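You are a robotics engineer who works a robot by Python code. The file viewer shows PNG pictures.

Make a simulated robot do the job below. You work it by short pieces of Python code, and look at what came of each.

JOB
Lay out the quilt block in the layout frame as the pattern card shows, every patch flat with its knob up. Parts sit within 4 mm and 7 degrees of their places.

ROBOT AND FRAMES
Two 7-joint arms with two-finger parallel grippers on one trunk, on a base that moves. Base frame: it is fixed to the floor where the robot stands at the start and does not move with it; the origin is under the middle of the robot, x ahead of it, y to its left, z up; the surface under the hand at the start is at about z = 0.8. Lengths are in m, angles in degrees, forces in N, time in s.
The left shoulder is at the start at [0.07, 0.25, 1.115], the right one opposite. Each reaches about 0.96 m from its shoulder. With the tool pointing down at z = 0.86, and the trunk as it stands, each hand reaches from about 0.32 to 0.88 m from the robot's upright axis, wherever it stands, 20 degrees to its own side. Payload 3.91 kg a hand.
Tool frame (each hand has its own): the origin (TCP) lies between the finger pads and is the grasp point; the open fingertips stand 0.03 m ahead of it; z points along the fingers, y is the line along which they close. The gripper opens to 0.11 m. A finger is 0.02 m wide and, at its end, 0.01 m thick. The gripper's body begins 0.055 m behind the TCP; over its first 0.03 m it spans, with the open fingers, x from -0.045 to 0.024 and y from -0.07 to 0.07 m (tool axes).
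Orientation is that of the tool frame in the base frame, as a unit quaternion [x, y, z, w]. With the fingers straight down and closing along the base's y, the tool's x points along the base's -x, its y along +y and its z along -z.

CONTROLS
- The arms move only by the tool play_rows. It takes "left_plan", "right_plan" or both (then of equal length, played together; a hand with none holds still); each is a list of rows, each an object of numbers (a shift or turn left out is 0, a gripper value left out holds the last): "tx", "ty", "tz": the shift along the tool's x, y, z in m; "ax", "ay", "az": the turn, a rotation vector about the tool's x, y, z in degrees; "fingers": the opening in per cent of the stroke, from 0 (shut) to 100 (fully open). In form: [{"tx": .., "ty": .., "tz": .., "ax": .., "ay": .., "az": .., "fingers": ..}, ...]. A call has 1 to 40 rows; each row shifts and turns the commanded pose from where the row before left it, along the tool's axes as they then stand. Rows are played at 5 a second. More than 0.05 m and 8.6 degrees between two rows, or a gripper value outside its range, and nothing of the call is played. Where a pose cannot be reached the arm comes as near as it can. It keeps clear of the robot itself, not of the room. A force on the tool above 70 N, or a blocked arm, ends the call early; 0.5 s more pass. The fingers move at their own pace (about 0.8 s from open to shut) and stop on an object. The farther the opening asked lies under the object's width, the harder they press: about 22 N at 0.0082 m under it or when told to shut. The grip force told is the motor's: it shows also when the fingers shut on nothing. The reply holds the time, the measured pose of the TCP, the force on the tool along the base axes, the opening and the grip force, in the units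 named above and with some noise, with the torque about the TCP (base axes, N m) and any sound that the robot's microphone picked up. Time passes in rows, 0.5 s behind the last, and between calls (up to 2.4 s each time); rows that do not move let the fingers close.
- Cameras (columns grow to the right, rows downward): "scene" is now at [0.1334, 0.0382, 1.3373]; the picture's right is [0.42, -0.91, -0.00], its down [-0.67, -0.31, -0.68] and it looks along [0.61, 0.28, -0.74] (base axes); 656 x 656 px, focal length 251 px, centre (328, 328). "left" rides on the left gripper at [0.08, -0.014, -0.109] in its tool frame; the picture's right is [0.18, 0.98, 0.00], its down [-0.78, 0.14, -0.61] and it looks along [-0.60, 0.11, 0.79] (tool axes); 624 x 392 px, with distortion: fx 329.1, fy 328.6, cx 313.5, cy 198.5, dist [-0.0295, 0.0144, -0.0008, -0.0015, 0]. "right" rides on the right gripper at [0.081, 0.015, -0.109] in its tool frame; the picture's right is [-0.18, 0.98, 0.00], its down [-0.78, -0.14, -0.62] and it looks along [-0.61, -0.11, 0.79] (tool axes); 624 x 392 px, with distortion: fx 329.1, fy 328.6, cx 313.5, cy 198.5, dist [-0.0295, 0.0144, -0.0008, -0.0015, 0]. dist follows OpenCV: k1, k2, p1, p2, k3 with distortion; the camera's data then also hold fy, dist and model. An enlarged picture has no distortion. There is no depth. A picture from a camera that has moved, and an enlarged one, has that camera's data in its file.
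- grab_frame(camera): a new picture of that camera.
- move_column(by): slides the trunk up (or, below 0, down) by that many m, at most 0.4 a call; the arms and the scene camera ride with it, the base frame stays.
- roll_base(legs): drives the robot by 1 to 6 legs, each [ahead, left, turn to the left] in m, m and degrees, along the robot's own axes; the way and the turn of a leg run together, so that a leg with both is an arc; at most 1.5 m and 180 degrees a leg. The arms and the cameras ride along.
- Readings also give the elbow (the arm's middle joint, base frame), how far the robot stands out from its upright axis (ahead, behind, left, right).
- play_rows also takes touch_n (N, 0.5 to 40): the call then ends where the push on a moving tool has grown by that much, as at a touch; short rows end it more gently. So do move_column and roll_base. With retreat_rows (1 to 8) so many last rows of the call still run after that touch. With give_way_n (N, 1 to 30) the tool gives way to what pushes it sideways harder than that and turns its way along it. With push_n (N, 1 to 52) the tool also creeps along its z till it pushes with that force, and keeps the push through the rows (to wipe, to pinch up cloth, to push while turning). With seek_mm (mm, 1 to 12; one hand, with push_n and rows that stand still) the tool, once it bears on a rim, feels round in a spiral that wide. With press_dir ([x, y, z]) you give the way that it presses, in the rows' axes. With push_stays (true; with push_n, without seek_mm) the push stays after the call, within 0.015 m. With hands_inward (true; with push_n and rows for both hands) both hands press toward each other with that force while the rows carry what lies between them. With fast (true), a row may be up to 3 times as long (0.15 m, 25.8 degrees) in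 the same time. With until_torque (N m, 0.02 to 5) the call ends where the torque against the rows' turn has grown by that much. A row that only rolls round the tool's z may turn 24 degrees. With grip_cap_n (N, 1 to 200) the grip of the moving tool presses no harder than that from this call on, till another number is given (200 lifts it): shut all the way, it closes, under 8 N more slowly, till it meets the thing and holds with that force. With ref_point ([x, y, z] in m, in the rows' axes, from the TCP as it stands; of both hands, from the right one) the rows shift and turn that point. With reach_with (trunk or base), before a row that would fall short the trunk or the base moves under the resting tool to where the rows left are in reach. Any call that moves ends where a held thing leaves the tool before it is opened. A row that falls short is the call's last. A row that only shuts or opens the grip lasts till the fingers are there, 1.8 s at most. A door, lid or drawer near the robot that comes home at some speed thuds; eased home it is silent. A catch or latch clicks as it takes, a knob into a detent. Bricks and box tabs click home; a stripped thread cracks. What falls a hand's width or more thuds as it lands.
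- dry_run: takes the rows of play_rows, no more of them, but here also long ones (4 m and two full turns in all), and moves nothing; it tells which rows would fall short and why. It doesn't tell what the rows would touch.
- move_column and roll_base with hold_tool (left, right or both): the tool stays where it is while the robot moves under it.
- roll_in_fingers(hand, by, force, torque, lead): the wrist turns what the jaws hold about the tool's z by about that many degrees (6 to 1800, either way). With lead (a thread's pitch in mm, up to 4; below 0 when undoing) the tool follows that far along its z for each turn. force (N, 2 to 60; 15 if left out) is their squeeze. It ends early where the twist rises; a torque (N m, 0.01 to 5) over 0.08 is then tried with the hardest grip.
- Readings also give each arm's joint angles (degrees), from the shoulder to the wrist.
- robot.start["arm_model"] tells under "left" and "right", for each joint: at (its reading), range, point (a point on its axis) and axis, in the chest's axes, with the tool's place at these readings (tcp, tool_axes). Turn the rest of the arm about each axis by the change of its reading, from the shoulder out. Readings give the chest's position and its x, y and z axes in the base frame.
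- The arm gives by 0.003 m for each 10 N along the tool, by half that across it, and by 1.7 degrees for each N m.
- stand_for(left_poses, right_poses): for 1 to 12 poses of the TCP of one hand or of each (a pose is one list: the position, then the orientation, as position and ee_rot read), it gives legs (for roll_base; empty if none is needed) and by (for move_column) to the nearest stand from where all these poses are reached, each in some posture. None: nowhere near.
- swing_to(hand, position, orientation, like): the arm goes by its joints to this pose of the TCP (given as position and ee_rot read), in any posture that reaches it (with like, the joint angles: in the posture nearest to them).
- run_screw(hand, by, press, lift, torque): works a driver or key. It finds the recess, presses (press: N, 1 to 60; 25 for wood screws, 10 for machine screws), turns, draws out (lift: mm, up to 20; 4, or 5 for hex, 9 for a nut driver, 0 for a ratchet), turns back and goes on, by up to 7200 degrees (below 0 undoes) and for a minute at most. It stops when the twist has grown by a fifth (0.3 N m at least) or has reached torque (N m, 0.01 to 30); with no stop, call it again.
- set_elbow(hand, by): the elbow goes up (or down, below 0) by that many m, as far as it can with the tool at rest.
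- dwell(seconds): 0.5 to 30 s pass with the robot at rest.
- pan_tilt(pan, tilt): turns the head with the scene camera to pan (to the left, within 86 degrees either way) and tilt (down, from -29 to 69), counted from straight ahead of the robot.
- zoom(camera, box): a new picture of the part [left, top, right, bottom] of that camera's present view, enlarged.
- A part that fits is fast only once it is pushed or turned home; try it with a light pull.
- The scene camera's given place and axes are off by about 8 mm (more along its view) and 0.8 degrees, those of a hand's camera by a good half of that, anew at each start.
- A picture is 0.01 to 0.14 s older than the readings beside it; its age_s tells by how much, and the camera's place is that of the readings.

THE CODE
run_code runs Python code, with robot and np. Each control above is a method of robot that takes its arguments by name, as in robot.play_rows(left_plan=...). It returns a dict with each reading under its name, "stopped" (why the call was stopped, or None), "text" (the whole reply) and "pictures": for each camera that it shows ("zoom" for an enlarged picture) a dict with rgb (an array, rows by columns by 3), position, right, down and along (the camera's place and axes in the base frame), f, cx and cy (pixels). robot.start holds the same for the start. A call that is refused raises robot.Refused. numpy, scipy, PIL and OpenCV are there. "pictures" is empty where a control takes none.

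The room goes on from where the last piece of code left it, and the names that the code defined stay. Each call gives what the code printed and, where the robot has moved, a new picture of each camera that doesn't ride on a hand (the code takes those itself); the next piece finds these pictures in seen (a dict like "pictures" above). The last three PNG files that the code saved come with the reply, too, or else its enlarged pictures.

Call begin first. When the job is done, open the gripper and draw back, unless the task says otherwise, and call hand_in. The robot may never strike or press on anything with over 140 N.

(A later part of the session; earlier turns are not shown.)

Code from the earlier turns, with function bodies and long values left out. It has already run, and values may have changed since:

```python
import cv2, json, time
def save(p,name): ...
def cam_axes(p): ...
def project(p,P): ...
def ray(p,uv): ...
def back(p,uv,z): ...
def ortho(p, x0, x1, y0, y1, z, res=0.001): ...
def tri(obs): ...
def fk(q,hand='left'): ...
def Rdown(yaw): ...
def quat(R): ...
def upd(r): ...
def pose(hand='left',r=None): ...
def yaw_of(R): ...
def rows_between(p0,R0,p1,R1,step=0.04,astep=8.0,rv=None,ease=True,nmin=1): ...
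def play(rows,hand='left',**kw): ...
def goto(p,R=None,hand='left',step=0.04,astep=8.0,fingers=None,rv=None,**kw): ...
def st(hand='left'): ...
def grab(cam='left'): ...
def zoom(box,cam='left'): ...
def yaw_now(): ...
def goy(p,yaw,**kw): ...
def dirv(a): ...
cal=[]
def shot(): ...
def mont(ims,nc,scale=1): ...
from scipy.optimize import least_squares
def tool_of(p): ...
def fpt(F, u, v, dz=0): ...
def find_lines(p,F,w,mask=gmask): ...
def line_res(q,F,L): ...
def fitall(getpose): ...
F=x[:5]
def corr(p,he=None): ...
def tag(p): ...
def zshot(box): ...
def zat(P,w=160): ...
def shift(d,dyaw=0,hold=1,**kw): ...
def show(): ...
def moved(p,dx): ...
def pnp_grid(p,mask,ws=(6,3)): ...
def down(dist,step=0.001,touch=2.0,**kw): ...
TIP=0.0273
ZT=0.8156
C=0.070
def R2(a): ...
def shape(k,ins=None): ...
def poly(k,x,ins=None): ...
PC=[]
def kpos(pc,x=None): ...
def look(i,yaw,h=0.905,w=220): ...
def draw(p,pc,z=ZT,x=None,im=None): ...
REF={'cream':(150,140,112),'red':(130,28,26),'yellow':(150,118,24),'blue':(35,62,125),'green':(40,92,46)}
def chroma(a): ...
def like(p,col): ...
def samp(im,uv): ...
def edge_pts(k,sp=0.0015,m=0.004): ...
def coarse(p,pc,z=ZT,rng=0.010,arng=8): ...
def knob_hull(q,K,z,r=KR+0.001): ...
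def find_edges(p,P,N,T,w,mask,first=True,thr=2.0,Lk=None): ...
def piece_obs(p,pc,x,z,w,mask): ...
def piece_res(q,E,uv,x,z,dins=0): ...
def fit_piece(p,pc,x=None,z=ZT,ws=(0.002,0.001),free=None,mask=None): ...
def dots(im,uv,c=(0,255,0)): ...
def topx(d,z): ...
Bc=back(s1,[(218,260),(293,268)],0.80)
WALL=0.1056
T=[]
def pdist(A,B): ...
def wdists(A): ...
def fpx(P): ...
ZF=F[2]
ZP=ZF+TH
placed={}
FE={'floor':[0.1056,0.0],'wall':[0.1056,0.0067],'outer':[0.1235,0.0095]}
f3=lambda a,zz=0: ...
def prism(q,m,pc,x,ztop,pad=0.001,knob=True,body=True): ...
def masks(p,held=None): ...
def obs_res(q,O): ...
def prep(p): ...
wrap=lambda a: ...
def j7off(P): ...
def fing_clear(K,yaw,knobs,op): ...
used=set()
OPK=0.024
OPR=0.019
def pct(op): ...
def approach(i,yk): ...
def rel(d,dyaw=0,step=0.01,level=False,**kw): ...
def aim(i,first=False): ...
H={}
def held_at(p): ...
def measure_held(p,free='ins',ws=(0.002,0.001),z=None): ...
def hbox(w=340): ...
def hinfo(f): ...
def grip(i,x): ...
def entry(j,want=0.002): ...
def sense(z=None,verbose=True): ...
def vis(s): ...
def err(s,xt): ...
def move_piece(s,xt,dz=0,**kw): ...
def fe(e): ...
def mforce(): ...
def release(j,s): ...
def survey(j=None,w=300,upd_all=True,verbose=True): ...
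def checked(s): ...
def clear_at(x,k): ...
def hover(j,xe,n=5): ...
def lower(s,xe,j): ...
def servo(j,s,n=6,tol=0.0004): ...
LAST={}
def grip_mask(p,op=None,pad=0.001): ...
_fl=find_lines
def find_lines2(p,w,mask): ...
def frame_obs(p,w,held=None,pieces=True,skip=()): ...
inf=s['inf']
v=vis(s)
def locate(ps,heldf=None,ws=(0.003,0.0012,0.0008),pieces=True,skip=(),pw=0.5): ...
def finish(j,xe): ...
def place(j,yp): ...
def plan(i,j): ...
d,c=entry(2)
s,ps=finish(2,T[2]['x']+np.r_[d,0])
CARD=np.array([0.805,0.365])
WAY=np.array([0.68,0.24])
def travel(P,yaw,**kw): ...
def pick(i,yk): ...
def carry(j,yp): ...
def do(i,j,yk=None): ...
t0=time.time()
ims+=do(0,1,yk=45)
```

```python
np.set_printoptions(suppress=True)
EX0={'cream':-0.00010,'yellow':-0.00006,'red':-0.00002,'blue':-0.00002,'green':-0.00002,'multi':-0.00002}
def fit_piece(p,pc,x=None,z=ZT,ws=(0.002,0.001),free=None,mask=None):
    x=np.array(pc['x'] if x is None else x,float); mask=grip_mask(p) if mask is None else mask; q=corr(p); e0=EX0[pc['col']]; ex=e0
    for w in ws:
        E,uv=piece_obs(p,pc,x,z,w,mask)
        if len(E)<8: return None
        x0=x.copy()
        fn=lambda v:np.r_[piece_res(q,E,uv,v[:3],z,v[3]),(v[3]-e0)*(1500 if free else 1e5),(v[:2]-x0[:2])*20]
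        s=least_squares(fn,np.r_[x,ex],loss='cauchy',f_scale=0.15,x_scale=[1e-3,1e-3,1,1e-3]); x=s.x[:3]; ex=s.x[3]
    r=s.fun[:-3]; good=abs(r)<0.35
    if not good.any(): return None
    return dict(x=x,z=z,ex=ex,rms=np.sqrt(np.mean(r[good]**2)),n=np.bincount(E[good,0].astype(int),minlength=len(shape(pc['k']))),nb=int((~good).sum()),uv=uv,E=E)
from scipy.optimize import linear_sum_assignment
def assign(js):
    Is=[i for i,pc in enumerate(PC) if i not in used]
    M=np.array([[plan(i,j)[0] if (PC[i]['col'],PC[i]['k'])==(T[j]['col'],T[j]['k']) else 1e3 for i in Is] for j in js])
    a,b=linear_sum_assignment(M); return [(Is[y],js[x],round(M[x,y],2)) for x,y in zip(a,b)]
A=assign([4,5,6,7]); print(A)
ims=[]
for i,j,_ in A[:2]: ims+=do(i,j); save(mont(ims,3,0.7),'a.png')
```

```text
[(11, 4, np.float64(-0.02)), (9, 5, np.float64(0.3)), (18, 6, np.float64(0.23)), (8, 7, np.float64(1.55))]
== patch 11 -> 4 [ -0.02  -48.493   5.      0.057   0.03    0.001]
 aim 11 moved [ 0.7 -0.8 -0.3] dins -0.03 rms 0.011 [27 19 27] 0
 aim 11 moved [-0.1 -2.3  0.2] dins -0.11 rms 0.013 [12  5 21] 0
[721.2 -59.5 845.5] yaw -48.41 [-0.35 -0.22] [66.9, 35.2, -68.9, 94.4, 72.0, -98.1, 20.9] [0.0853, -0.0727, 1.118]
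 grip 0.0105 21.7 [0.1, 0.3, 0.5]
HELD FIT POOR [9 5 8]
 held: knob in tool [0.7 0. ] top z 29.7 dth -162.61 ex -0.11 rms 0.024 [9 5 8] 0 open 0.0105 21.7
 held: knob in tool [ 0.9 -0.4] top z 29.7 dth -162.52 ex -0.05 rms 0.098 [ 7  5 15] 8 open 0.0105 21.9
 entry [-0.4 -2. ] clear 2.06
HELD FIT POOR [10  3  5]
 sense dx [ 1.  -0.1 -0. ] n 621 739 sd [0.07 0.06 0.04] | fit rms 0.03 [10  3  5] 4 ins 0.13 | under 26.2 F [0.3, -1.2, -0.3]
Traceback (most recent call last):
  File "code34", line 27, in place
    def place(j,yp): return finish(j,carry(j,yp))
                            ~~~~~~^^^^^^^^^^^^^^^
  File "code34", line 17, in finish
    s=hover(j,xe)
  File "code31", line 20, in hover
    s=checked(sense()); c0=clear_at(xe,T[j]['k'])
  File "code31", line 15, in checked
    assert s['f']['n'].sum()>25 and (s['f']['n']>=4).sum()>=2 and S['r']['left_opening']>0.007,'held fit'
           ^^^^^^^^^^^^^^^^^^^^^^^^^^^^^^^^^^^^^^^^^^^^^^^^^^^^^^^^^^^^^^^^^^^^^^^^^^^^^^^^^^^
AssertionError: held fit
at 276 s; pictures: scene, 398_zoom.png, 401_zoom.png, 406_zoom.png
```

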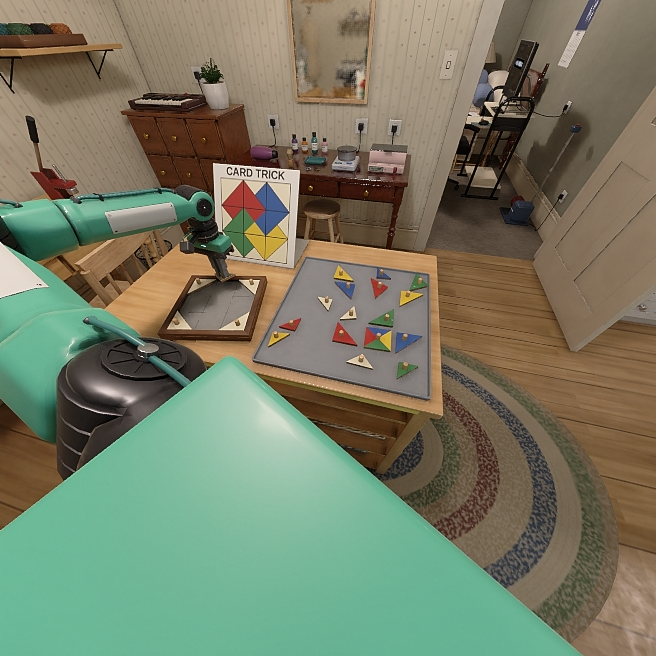

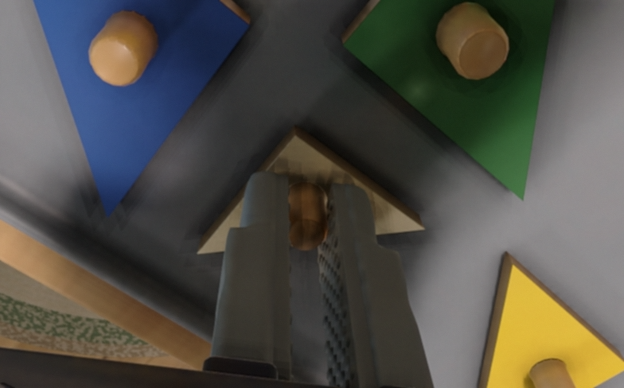

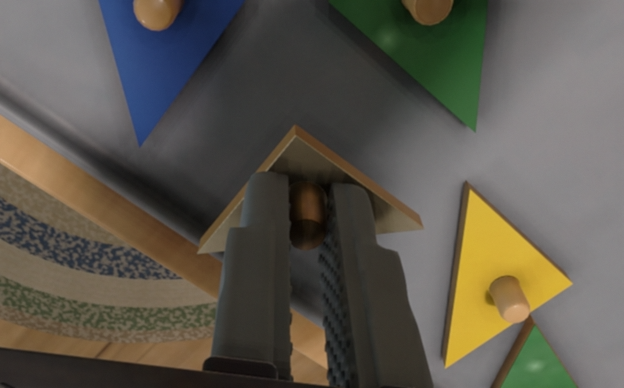

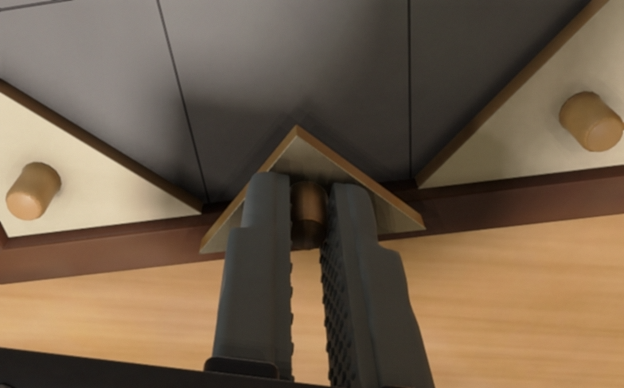

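```python
def find_edges(p,P,N,T,w,mask,first=True,thr=2.0,Lk=None):
    q=corr(p)
    if 'g' not in p: p['g']=cv2.GaussianBlur(p['rgb'].astype(np.float32),(0,0),0.7)
    a=project(q,P); t=project(q,P+T*0.001)-a; t/=np.linalg.norm(t,axis=1,keepdims=True); n=np.c_[-t[:,1],t[:,0]]
    nn=((project(q,P+N*0.001)-a)*n).sum(1); n*=np.sign(nn)[:,None]; wp=np.clip(abs(nn)*w*1000,2.5,40); W=np.ceil(wp.max())+1.5
    s=np.arange(-W,W+.01,0.5); pts=a[:,None]+s[None,:,None]*n[:,None]
    H_,Wd=mask.shape; inr=abs(s)[None]<=wp[:,None]+1
    ok=(pts[...,0]>2)&(pts[...,0]<Wd-3)&(pts[...,1]>2)&(pts[...,1]<H_-3)
    ok&=mask[np.clip(pts[...,1].astype(int),0,H_-1),np.clip(pts[...,0].astype(int),0,Wd-1)]>0
    ok=(ok|~inr).all(1)
    if not ok.any(): return np.zeros(0,int),np.zeros((0,2))
    prof=np.mean([samp(p['g'],pts+k*t[:,None]) for k in(-2,-1,0,1,2)],0)
    D=prof[:,2:]-prof[:,:-2]; Dm=D.mean(2,keepdims=True)
    if Lk is not None:   # weigh changes of hue more than changes of brightness
        u=prof[:,1:-1]+8; u=u/np.linalg.norm(u,axis=2,keepdims=True); al=(D*u).sum(2); G=np.sqrt(al**2+6*np.maximum((D**2).sum(2)-al**2,0))
    else: G=np.linalg.norm(D,axis=2)
    s1=s[1:-1]; idx=[];uv=[]
    for i in np.nonzero(ok)[0]:
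        g=G[i]; pk=np.nonzero((g[1:-1]>=g[:-2])&(g[1:-1]>g[2:])&(abs(s1[1:-1])<=wp[i]))[0]+1
        if not len(pk) or g[pk].max()<thr: continue
        pk=pk[g[pk]>=max(thr,0.33*g[pk].max())] if first else pk[[np.argmax(g[pk])]]
        k=pk[0]; o=0.5*(g[k-1]-g[k+1])/(g[k-1]-2*g[k]+g[k+1]); e=a[i]+(s1[k]+o*0.5)*n[i]
        if Lk is not None and samp(Lk,(e-(3.5 if p['f']<900 else 5)*n[i])[None])[0]<0.25: continue
        idx.append(i); uv.append(e)
    return np.array(idx,int),np.array(uv).reshape(-1,2)
def piece_obs(p,pc,x,z,w,mask):
    E=edge_pts(pc['k'],0.0007,0.002) if p.get('dense') else edge_pts(pc['k']); R=R2(x[2])
    key='L'+pc['col']
    if key not in p: p[key]=like(p,pc['col'])
    m=mask.copy(); cv2.fillConvexPoly(m,knob_hull(corr(p),kpos(pc,x),z),0)
    i,uv=find_edges(p,f3(E[:,1:3]@R.T+x[:2],z),f3(E[:,3:5]@R.T),f3(E[:,5:7]@R.T),w,m,Lk=p[key],thr=3)
    return E[i],uv
def measure_held(p,free='ins',ws=(0.0015,0.0007),z=None):
    pc,x,z0=held_at(p); z=z0 if z is None else z
    if z!=z0:   # slide along the sight line
        o=corr(p)['position']; P=np.r_[x[:2],z0]; P=o+(P-o)*(z-o[2])/(z0-o[2]); x=np.r_[P[:2],x[2]]
    f=fit_piece(dict(p,dense=True),pc,x,z,ws=ws,free=free,mask=grip_mask(p,pad=0.0004))
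    if f is not None and f['n'].sum()>25 and (f['n']>=4).sum()>=2:
        H['o']=p['tR'].T@(np.r_[f['x'][:2],f['z']]-p['tp']); H['dth']=f['x'][2]-yaw_of(p['tR'])
    else: print('HELD FIT POOR',None if f is None else f['n'])
    return f
def hbox(w=None):
    p=tag(dict(cal[0])); pc,x,z=held_at(p); w=w or (270 if pc['k']=='S' else 330); uv=project(corr(p),f3(poly(pc['k'],x),z)); c=(uv.min(0)+uv.max(0))/2; h=w*392/624
    l=np.clip(c[0]-w/2,0,624-w); t=np.clip(c[1]-h/2,0,392-h); return [l,t,l+w,t+h]
s=sense(); hinfo(s['f']); v=vis(s); save(mont([v[0],v[1],cv2.resize(v[1][100:296,156:468],None,fx=2,fy=2)],2),'a.png')
inf=s['inf']
for ty in np.unique(inf['ty']): print(ty,(inf['ty']==ty).sum(),np.percentile(inf['r'][inf['ty']==ty],[10,50,90]).round(2))
```

```text
sense dx [ 1.  -0.1 -0. ] n 568 666 sd [0.08 0.07 0.05] | fit rms 0.16 [34 10 23] 6 ins -0.08 | under 26.2 F [0.3, -1.2, -0.3]
 held: knob in tool [0.6 0.1] top z 29.7 dth -163.40 ex -0.08 rms 0.160 [34 10 23] 6 open 0.0105 22.0
0.0 112 [-0.1  -0.02  0.03]
1.0 13 [-0.13 -0.08 -0.  ]
3.0 137 [-0.17 -0.02  0.05]
10.0 202 [-0.07  0.14  0.31]
11.0 202 [-0.44 -0.02  0.81]
at 276 s; pictures: a.png
```

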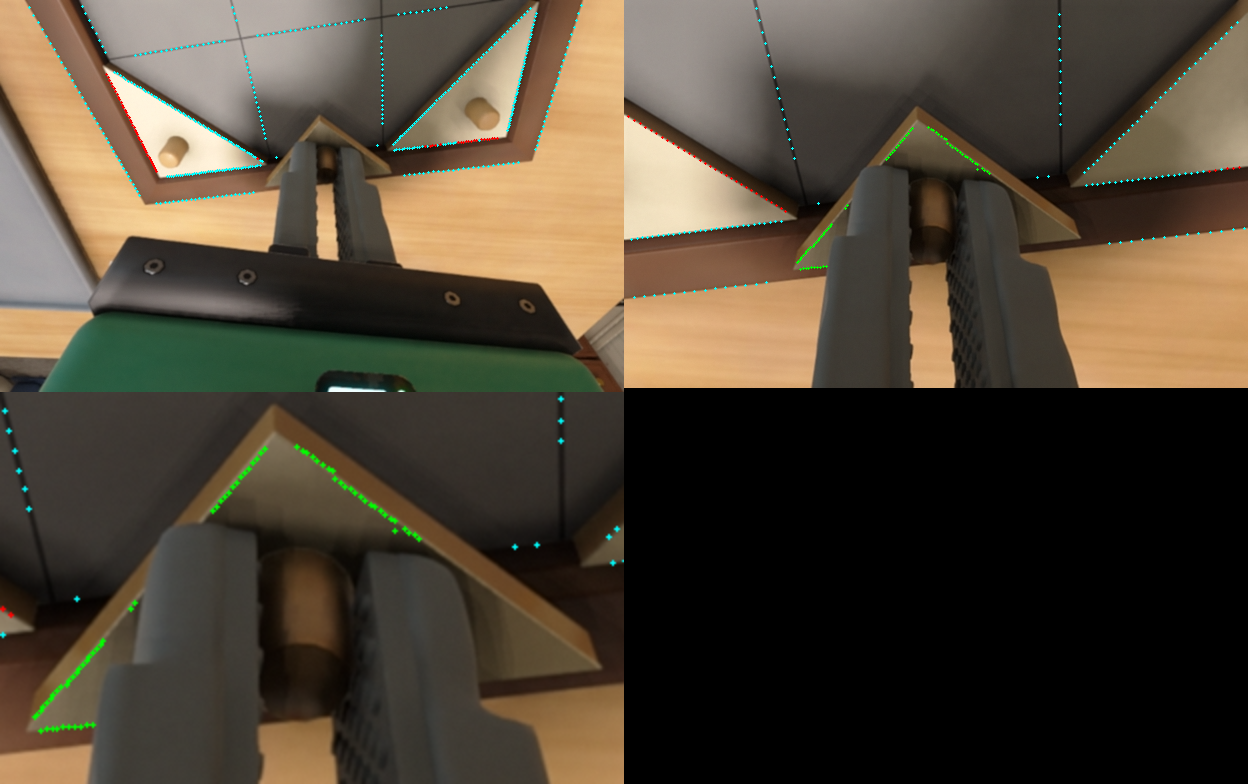

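```python
im=s['z']['rgb'].astype(float)
for nm,(u,v) in {'tipR':(425,228),'tipR2':(405,205),'apex':(297,140),'tipL':(195,255),'side':(340,145),'floor':(300,60),'lit':(60,180)}.items(): c=im[v-1:v+2,u-1:u+2].mean((0,1)); print(nm,c.round(),chroma(c).round(3))
def like(p,col):
    ch=chroma(cv2.GaussianBlur(p['rgb'],(0,0),1.0))
    if col=='multi': return np.max([like(p,c) for c in('red','yellow','blue','green')],0)
    if col=='cream':
        gb=ch[...,1]-ch[...,2]; rg=ch[...,0]-ch[...,1]
        return np.exp(-0.5*((gb-0.085)/np.where(gb<0.085,0.038,0.05))**2-0.5*((rg-0.03)/0.03)**2).astype(np.float32)
    return np.exp(-((ch-chroma(REF[col]))**2).sum(-1)/(2*0.07**2)).astype(np.float32)
def find_edges(p,P,N,T,w,mask,first=True,thr=2.0,Lk=None):
    q=corr(p)
    if 'g' not in p: p['g']=cv2.GaussianBlur(p['rgb'].astype(np.float32),(0,0),0.7)
    a=project(q,P); t=project(q,P+T*0.001)-a; t/=np.linalg.norm(t,axis=1,keepdims=True); n=np.c_[-t[:,1],t[:,0]]
    nn=((project(q,P+N*0.001)-a)*n).sum(1); n*=np.sign(nn)[:,None]; wp=np.clip(abs(nn)*w*1000,2.5,40); W=np.ceil(wp.max())+1.5
    s=np.arange(-W,W+.01,0.5); pts=a[:,None]+s[None,:,None]*n[:,None]
    H_,Wd=mask.shape; inr=abs(s)[None]<=wp[:,None]+1
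    ok=(pts[...,0]>2)&(pts[...,0]<Wd-3)&(pts[...,1]>2)&(pts[...,1]<H_-3)
    ok&=mask[np.clip(pts[...,1].astype(int),0,H_-1),np.clip(pts[...,0].astype(int),0,Wd-1)]>0
    ok=(ok|~inr).all(1)
    if not ok.any(): return np.zeros(0,int),np.zeros((0,2))
    prof=np.mean([samp(p['g'],pts+k*t[:,None]) for k in(-2,-1,0,1,2)],0)
    D=prof[:,2:]-prof[:,:-2]
    if Lk is not None:   # weigh changes of hue more than changes of brightness
        u=prof[:,1:-1]+8; u=u/np.linalg.norm(u,axis=2,keepdims=True); al=(D*u).sum(2); G=np.sqrt(np.where(al>0,0.35*al,al)**2+6*np.maximum((D**2).sum(2)-al**2,0))
    else: G=np.linalg.norm(D,axis=2)
    s1=s[1:-1]; idx=[];uv=[]
    for i in np.nonzero(ok)[0]:
        g=G[i]; pk=np.nonzero((g[1:-1]>=g[:-2])&(g[1:-1]>g[2:])&(abs(s1[1:-1])<=wp[i]))[0]+1
        if not len(pk) or g[pk].max()<thr: continue
        pk=pk[g[pk]>=max(thr,0.42*g[pk].max())] if first else pk[[np.argmax(g[pk])]]
        k=pk[0]; o=0.5*(g[k-1]-g[k+1])/(g[k-1]-2*g[k]+g[k+1]); e=a[i]+(s1[k]+o*0.5)*n[i]
        if Lk is not None and samp(Lk,(e-(3.5 if p['f']<700 else 4.5)*n[i])[None])[0]<0.2: continue
        idx.append(i); uv.append(e)
    return np.array(idx,int),np.array(uv).reshape(-1,2)
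s=sense(); hinfo(s['f']); v=vis(s); m=grip_mask(s['z'],pad=0.0004); v[1][cv2.Canny(m*255,10,20)>0]=(255,0,255)
save(mont([cv2.resize(v[1][100:296,156:468],None,fx=2,fy=2),np.repeat((s['z']['Lcream']*255).astype(np.uint8)[...,None],3,2)],2),'a.png')
```

```text
tipR [92. 75. 50.] [0.418 0.347 0.235]
tipR2 [72. 59. 39.] [0.415 0.346 0.238]
apex [105.  92.  69.] [0.393 0.345 0.262]
tipL [110.  97.  74.] [0.388 0.344 0.267]
side [99. 68. 37.] [0.477 0.332 0.191]
floor [90. 84. 76.] [0.36  0.335 0.305]
lit [238. 221. 187.] [0.368 0.342 0.29 ]
 sense dx [ 1.  -0.1 -0. ] n 573 670 sd [0.08 0.07 0.04] | fit rms 0.03 [32 18 44] 16 ins -0.21 | under 26.2 F [0.3, -1.2, -0.3]
 held: knob in tool [1. 0.] top z 29.7 dth -162.74 ex -0.21 rms 0.028 [32 18 44] 16 open 0.0105 22.0
at 276 s; pictures: a.png
```

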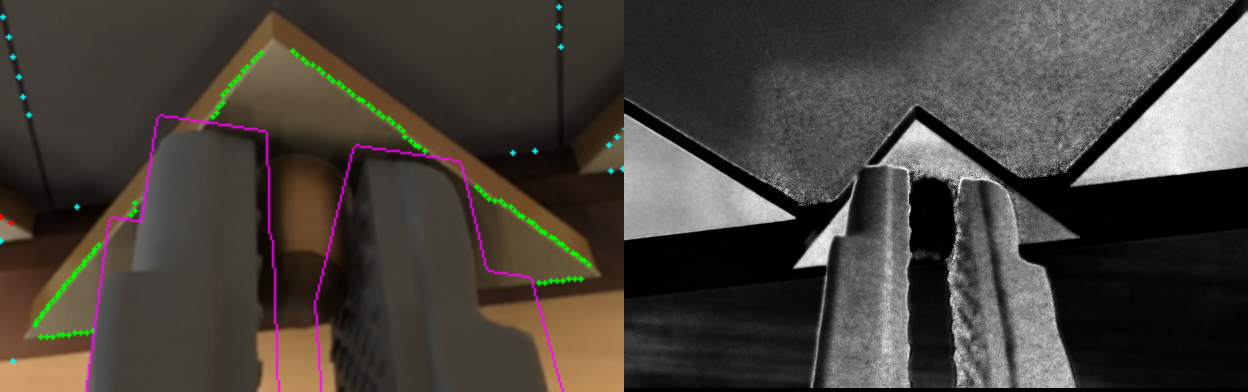

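```python
d,c=entry(4); s,ps=finish(4,T[4]['x']+np.r_[d,0]); ims=[vis(s)[0],vis(s)[1],ps[1]]; save(mont(ims,3,0.7),'a.png')
ims+=do(9,5); save(mont(ims,3,0.7),'a.png')
```

```text
sense dx [ 1.  -0.1 -0. ] n 574 671 sd [0.08 0.07 0.04] | fit rms 0.03 [32 18 44] 16 ins -0.21 | under 26.2 F [0.3, -1.2, -0.3]
 sense dx [ 0.6 -0.1  0.1] n 551 676 sd [0.06 0.05 0.04] | fit rms 0.03 [35 17 39] 3 ins -0.20 | under 12.5 F [-0.3, 0.0, -0.3]
 hover err [-0.56  0.7  -0.15] clear 2.67
 sense dx [-0.4 -0.2 -0.1] n 482 645 sd [0.05 0.05 0.04] | fit rms 0.05 [38 18 53] 0 ins -0.17 | under -0.2 F [-0.3, -0.7, 1.2]
 lowered: touch True err [ 1.19 -0.27 -0.16] under -0.2
 servo err [ 0.05 -0.28 -0.17] under 0.8 F [0.1 0.3 0.2]
 survey dx [ 0.6 -0.5  0.5] n 622 735 | 0: off [-0.48  0.97 -0.08] moved [ 0.21  0.16 -0.07] ins -0.26 ; 1: off [ 1.14  0.4  -0.07] moved [ 0.64 -0.12 -0.03] ins -0.29 ; 4: off [  0.15   1.05 360.15] moved [ 0.   -0.03 -0.01] ins -0.09
== patch 9 -> 5 [ 0.305 57.362 95.     0.057  0.051  0.001]
 aim 9 moved [ 2.2  0.3 -1.4] dins -0.20 rms 0.026 [27 20 27] 0
 aim 9 moved [-0.1 -0.2 -0. ] dins -0.12 rms 0.022 [11  5 22] 0
[683.2  97.9 847. ] yaw 57.23 [-0.46 -0.12] [58.8, 57.4, -62.5, 109.4, 75.0, -95.6, 119.6] [0.0842, -0.0725, 1.1176]
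 grip 0.0106 21.8 [-0.2, -0.5, 0.0]
 held: knob in tool [0.1 0.1] top z 31.5 dth -163.77 ex -0.21 rms 0.070 [37 17 52] 0 open 0.0106 21.8
 held: knob in tool [0.2 0.1] top z 31.5 dth -163.67 ex -0.16 rms 0.049 [33 11 40] 27 open 0.0106 22.2
 entry [ 2.  -0.4] clear 2.06
 sense dx [ 0.  -0.9  0.3] n 471 698 sd [0.07 0.08 0.05] | fit rms 0.04 [39 17 44] 10 ins -0.26 | under 27.9 F [-0.5, 0.0, 0.1]
 sense dx [ 0.9  0.  -0.7] n 465 698 sd [0.06 0.06 0.04] | fit rms 0.05 [40 17 48] 4 ins -0.25 | under 12.0 F [-0.3, -0.4, -0.1]
 hover err [-0.84 -0.48 -0.2 ] clear 2.78
 sense dx [-0.4  0.5 -0.7] n 444 670 sd [0.05 0.05 0.04] | fit rms 0.05 [38 17 52] 1 ins -0.25 | under -0.8 F [-0.9, 1.2, 1.0]
 lowered: touch True err [ 0.39  0.25 -0.26] under -0.8
 servo err [ 0.27  0.67 -0.27] under 0.0 F [-0.1 -0.4 -0.1]
 servo err [ 0.21  0.49 -0.29] under 0.2 F [-0.2 -0.  -0.2]
 servo err [-0.07 -0.74 -0.29] under 0.2 F [0.1 0.  0. ]
 servo err [-0.05  0.04 -0.29] under 0.3 F [0.2 0.2 0.1]
 survey dx [ 0.9  0.1 -0.8] n 537 768 | 0: off [-0.5   1.06 -0.05] moved [ 0.19  0.24 -0.04] ins -0.29 ; 2: off [-0.71 -0.94  0.03] moved [-0.23 -0.59 -0.06] ins -0.25 ; 5: off [-0.61  0.33  0.23] moved [ 0.14  0.16 -0.06] ins -0.08
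at 313 s; pictures: scene, a.png
```

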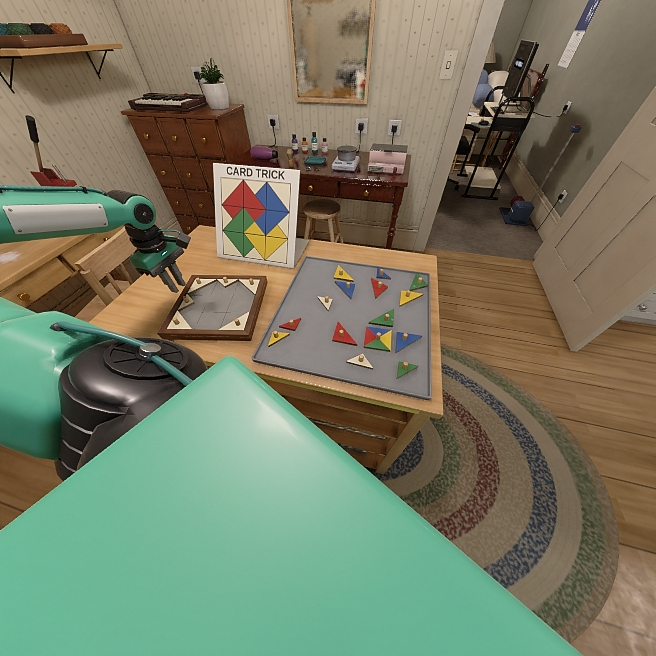

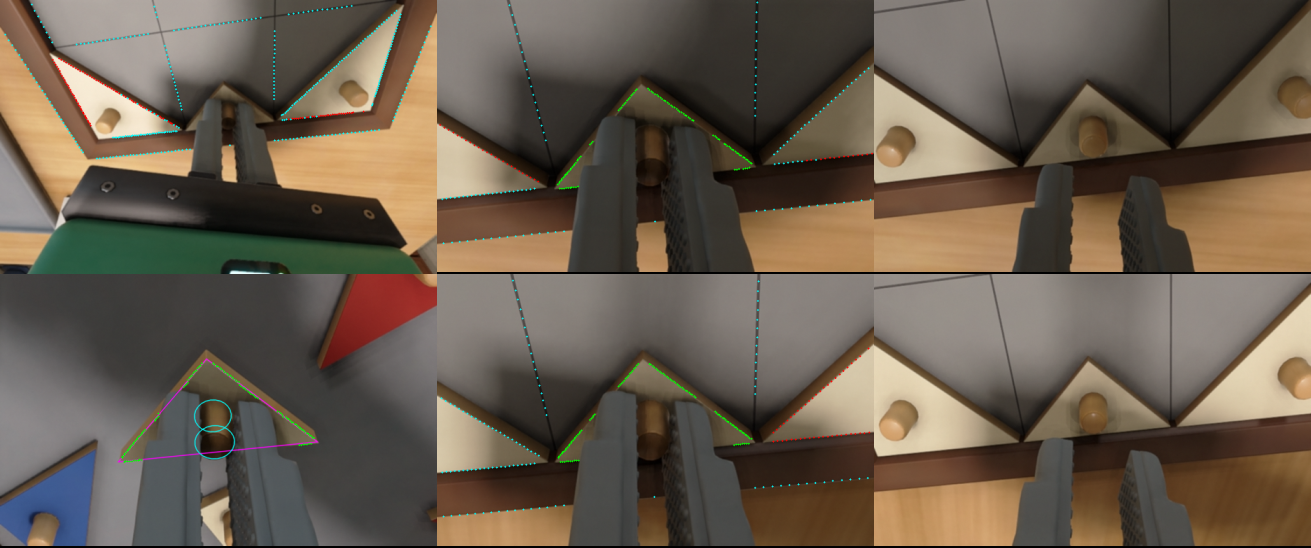

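```python
goy(np.r_[F[:2],0.97]-0.05*dirv(F[3]),F[3],fingers=100,hold=2)
w=tag(grab())
def reg(w,z):
    H_,W_=z['rgb'].shape[:2]; U,V=np.meshgrid(np.arange(W_),np.arange(H_))
    d=np.stack([(U-z['cx'])/z['f'],(V-z['cy'])/z['f'],np.ones_like(U)],-1)@cam_axes(z)
    uv=project(w,z['position']+d).astype(np.float32); k=z['f']/w['f']
    a=cv2.remap(w['rgb'],uv[...,0],uv[...,1],cv2.INTER_CUBIC).astype(np.float32).mean(2); b=cv2.GaussianBlur(z['rgb'].astype(np.float32).mean(2),(0,0),k*0.7)
    M=np.eye(2,3,dtype=np.float32); cc,M=cv2.findTransformECC(b,a,M,cv2.MOTION_TRANSLATION,(3,100,1e-6),None,3); return (M[:,2]/k).round(2),round(cc,3)
zs_=[]
for box in [[60,0,260,125],[230,0,430,125],[400,20,600,145],[230,100,430,225],[20,120,220,245],[420,150,620,275],[140,0,540,251]]:
    z=zshot(box); zs_.append(z); print(box,z['f'],z['cx'],z['cy'],reg(w,z))
save(mont([w,zs_[-1]],2),'a.png')
```

```text
[60, 0, 260, 125] 1004.4 784.3 613.2 (array([-0.43,  0.38], dtype=float32), 0.992)
[230, 0, 430, 125] 1004.4 259.8 613.2 (array([-0.31,  0.35], dtype=float32), 0.993)
[400, 20, 600, 145] 1000.5 -263.9 551.7 (array([-0.23, -0.23], dtype=float32), 0.998)
[230, 100, 430, 225] 1015.0 259.9 305.9 (array([-0.24, -0.15], dtype=float32), 0.993)
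[20, 120, 220, 245] 1009.0 910.2 243.1 (array([-0.43, -0.07], dtype=float32), 0.996)
[420, 150, 620, 275] 998.5 -324.8 149.9 (array([-0.27, -0.04], dtype=float32), 0.998)
[140, 0, 540, 251] 500.9 269.6 307.0 (array([-0.16,  0.39], dtype=float32), 0.992)
at 316 s; pictures: scene, a.png
```

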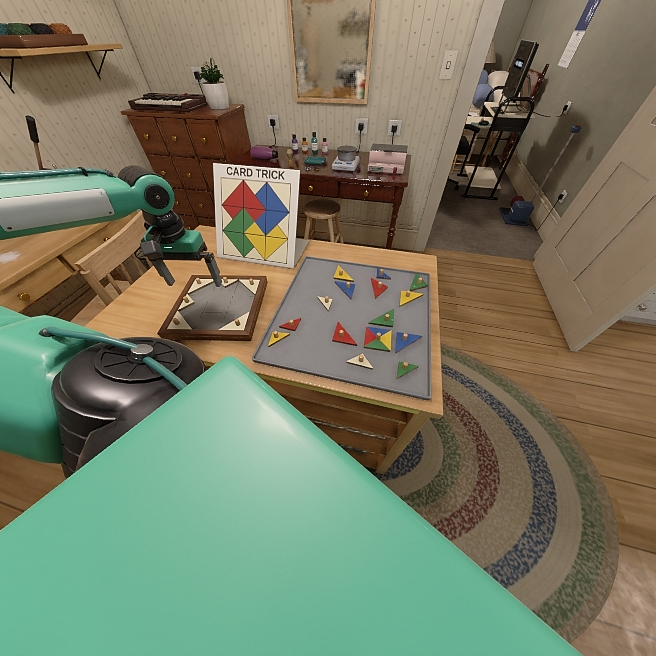

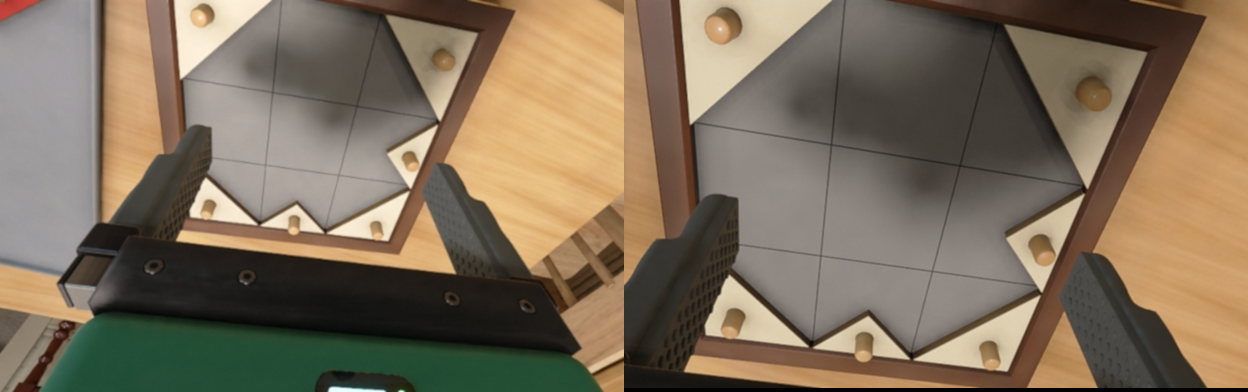

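```python
def zshot(box):
    p=tag(zoom(box)); k=p['f']/329.1; p['cx']+=0.5*(k-1); p['cy']+=0.25*(k-1); return p
def overview(yaws=(45,-45,-135,135),h=0.93):
    views=[]
    for y in yaws:
        yaw=F[3]+y
        if yaw>140: yaw-=360
        if yaw<-185: yaw+=360
        goy(np.r_[F[:2],h]-0.015*dirv(yaw),yaw,fingers=100,hold=2)
        ps=[tag(grab()),zshot([130,3,390,166]),zshot([290,3,550,166]),zshot([190,100,450,263])]
        ps,inf=locate(ps,None,pw=0.15); print(' view',round(yaw),(inf['dx'][:3]*1000).round(1),inf['n'],len(inf['r']),inf['sd'].round(2)); views.append(ps)
    return views
def joint(views,freez=True,update=True):
    out={}
    for k,pc in placed.items():
        x=pc['x'].copy(); z=ZP; ex=EX0[pc['col']]
        for w in(0.0012,0.0007):
            obs=[]
            for ps in views:
                for p in ps[1:]:
                    if 'mk' not in p: p['mk']=masks(p)[0]
                    E,uv=piece_obs(p,pc,x,z,w,p['mk'])
                    if len(E): obs.append((corr(p),E,uv))
            fn=lambda v:np.r_[np.concatenate([piece_res(q,E,uv,v[:3],ZP+v[4],v[3]) for q,E,uv in obs]),v[4]*(200 if freez else 1e6),(v[3]-EX0[pc['col']])*1000]
            s=least_squares(fn,np.r_[x,ex,z-ZP],loss='cauchy',f_scale=0.2,x_scale=[1e-3,1e-3,1,1e-3,1e-3]); x=s.x[:3]; ex=s.x[3]; z=ZP+s.x[4]
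        e=x-T[k]['nom']; e[2]=wrap(e[2]); print(k,pc['col'],'off',fe(e),'moved',fe(x-pc['x']),'dz %.2f ins %.2f'%((z-ZP)*1000,ex*1000),'n',len(s.fun),'med %.2f'%np.median(abs(s.fun)))
        out[k]=(x,z)
        if update: pc['x']=x
    return out
views=overview((45,-45,-135,-200)); o=joint(views)
save(mont([v[0] for v in views],2),'a.png')
```

```text
view 68 [ 0.3  0.  -1.3] 1473 1666 [0.06 0.05 0.04]
 view -22 [-0.2 -0.  -0.6] 1582 1715 [0.05 0.05 0.05]
 view -112 [ 0.9 -1.   0.4] 1460 1674 [0.05 0.05 0.05]
 view -177 [ 0.3 -0.2 -0.7] 1360 1513 [0.05 0.06 0.04]
0 cream off [-0.28  0.91 -0.07] moved [ 0.21 -0.15 -0.03] dz 0.50 ins -0.14 n 270 med 0.03
2 cream off [-0.57 -0.67 -0.03] moved [ 0.14  0.27 -0.06] dz 0.63 ins -0.13 n 294 med 0.05
3 cream off [ 0.7  -0.63  0.24] moved [-0.28  0.04  0.  ] dz 0.54 ins -0.14 n 271 med 0.05
1 cream off [ 0.93  0.27 -0.07] moved [-0.21 -0.14 -0.  ] dz 0.49 ins -0.10 n 322 med 0.04
4 cream off [0.22 0.81 0.06] moved [ 0.07 -0.24 -0.09] dz 0.50 ins -0.06 n 222 med 0.05
5 cream off [-0.3   0.34  0.19] moved [ 0.31  0.02 -0.04] dz 0.63 ins -0.06 n 238 med 0.04
at 328 s; pictures: scene, a.png
```

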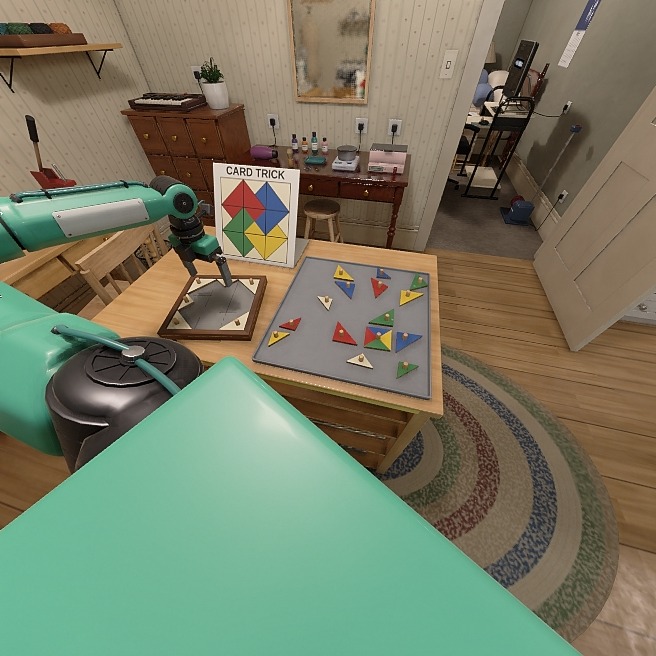

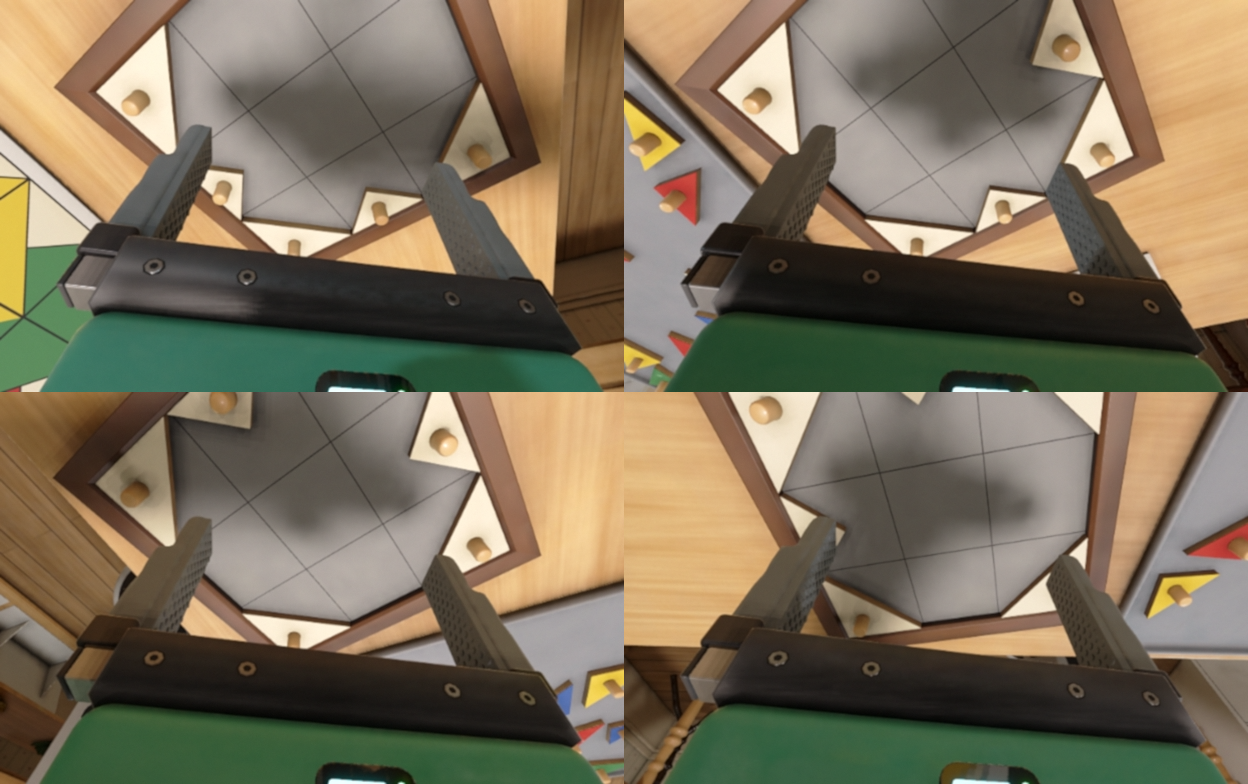

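```python
ZP=ZF+0.00765
def fe(e): return np.r_[e[:2]@R2(F[3]-90)*1000,wrap(e[2])].round(2)
goy(np.r_[F[:2],0.93],-100)
ims=[]
for i,j in[(8,7),(18,6)]: ims+=do(i,j); save(mont(ims,3,0.7),'a.png')
```

```text
== patch 8 -> 7 [   1.551 -197.751 -140.       0.056    0.077    0.001]
 aim 8 moved [ 1.9 -0.1 -1. ] dins -0.05 rms 0.017 [27 34 27] 0
 aim 8 moved [ 0.2 -1.2  0. ] dins -0.08 rms 0.016 [27 12 11] 0
[703.3 183.2 847.3] yaw 162.05 [ 0. -0.] [59.5, 67.1, -64.2, 106.4, 78.1, -90.5, -146.5] [0.0844, -0.0722, 1.1199]
 grip 0.0109 22.2 [-0.5, 0.2, -0.6]
 held: knob in tool [-0.   0.2] top z 31.8 dth 161.52 ex -0.21 rms 0.030 [58 22 13] 0 open 0.0109 22.2
 held: knob in tool [0.  0.2] top z 31.8 dth 161.45 ex -0.27 rms 0.025 [40 22 11] 22 open 0.0109 22.0
 entry [0. 2.] clear 2.10
 sense dx [0.3 0.7 0.1] n 571 585 sd [0.08 0.06 0.06] | fit rms 0.13 [52 22 12] 1 ins -0.30 | under 28.6 F [0.1, 0.2, -0.2]
 sense dx [ 1.2  0.6 -1.6] n 555 567 sd [0.07 0.05 0.06] | fit rms 0.03 [54 22 14] 5 ins -0.31 | under 10.5 F [0.4, -0.3, 0.7]
 hover err [-0.89  0.48 -1.24] clear 0.88
 sense dx [-0.   0.6 -0.3] n 572 583 sd [0.07 0.05 0.06] | fit rms 0.03 [53 22 14] 6 ins -0.31 | under 12.5 F [-1.0, 0.8, -0.4]
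 hover err [ 1.39 -0.95 -0.21] clear 2.26
 sense dx [ 0.9  0.  -0.8] n 566 577 sd [0.07 0.06 0.06] | fit rms 0.03 [54 22 14] 5 ins -0.31 | under 11.5 F [-0.4, 0.7, 0.2]
 hover err [ 0.18 -0.05 -0.28] clear 1.98
 sense dx [ 0.5  0.6 -0.4] n 541 554 sd [0.06 0.05 0.05] | fit rms 0.05 [58 22 14] 0 ins -0.24 | under -1.3 F [0.1, 0.4, 1.6]
 lowered: touch False err [ 0.09  0.07 -0.37] under -1.3
 servo err [ 0.35 -0.55  0.28] under -0.1 F [-0.4 -0.2  0. ]
 servo err [0.07 0.42 0.27] under -0.0 F [ 0.2  0.  -0.4]
 servo err [-0.14  0.5   0.3 ] under 1.0 F [-0.2  0.1 -0.2]
 servo err [-0.34 -0.41  0.31] under 0.1 F [-0.  -0.2  0.1]
 servo err [-0.13  0.59  0.3 ] under 0.7 F [ 0.4 -0.1 -0.2]
 servo err [ 0.73 -0.31  0.31] under 0.8 F [-0.4 -0.4 -0.2]
 survey dx [ 0.   0.4 -0.6] n 677 685 | 7: off [-0.95 -0.16 -0.19] moved [-0.02  0.33  0.12] ins -0.08
== patch 18 -> 6 [   0.231 -188.737  -85.       0.056    0.061    0.001]
 aim 18 moved [ 0.8  0.1 -2. ] dins -0.09 rms 0.020 [26 21 27] 0
 aim 18 moved [-0.6 -0.1 -0. ] dins -0.15 rms 0.021 [13  6 25] 0
[548.   17.6 846.8] yaw 171.28 [-0.24 -0.1 ] [60.3, 51.9, -70.0, 129.5, 73.5, -98.0, -100.6] [0.0831, -0.0729, 1.1152]
 grip 0.0107 22.0 [-0.2, -0.1, 0.0]
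 held: knob in tool [0.2 0.2] top z 31.4 dth -164.41 ex -0.20 rms 0.055 [37 18 50] 0 open 0.0107 22.0
 held: knob in tool [0.4 0.1] top z 31.4 dth -164.33 ex -0.19 rms 0.084 [38 17 51] 5 open 0.0107 22.6
 entry [-2.   0.4] clear 2.06
 sense dx [ 1.  -0.3  0.9] n 695 695 sd [0.07 0.08 0.04] | fit rms 0.09 [30 17 38] 7 ins -0.20 | under 27.5 F [0.0, -0.7, -0.9]
 sense dx [ 0.2 -0.5  0.2] n 698 698 sd [0.05 0.06 0.04] | fit rms 0.10 [41 18 45] 5 ins -0.21 | under 11.3 F [0.4, 0.2, 0.4]
 hover err [0.18 0.73 0.17] clear 2.14
 sense dx [-0.4 -0.8 -0.7] n 667 669 sd [0.04 0.05 0.04] | fit rms 0.07 [42 18 52] 0 ins -0.21 | under -1.6 F [-0.2, -0.4, 1.0]
 lowered: touch True err [-1.27 -0.73  0.1 ] under -1.6
 servo err [-0.39 -0.39  0.09] under -0.2 F [-0.1 -0.2  0.1]
 servo err [-0.6  -0.42  0.09] under 0.7 F [-0.5  0.1 -0.2]
 servo err [1.1  0.52 0.08] under 0.6 F [ 0.  -0.   0.1]
 servo err [1.02 0.52 0.07] under 0.6 F [ 0.  -0.1 -0.4]
 servo err [-0.22  0.47  0.06] under 0.5 F [ 0.2 -0.3 -0.3]
 servo err [0.15 0.46 0.07] under 0.9 F [-0.4  0.4 -0. ]
 survey dx [ 0.4  0.5 -0.2] n 759 759 | 6: off [-0.26 -0.71 -0.05] moved [-0.9  -0.05  0.03] ins -0.06
at 392 s; pictures: scene, a.png
```

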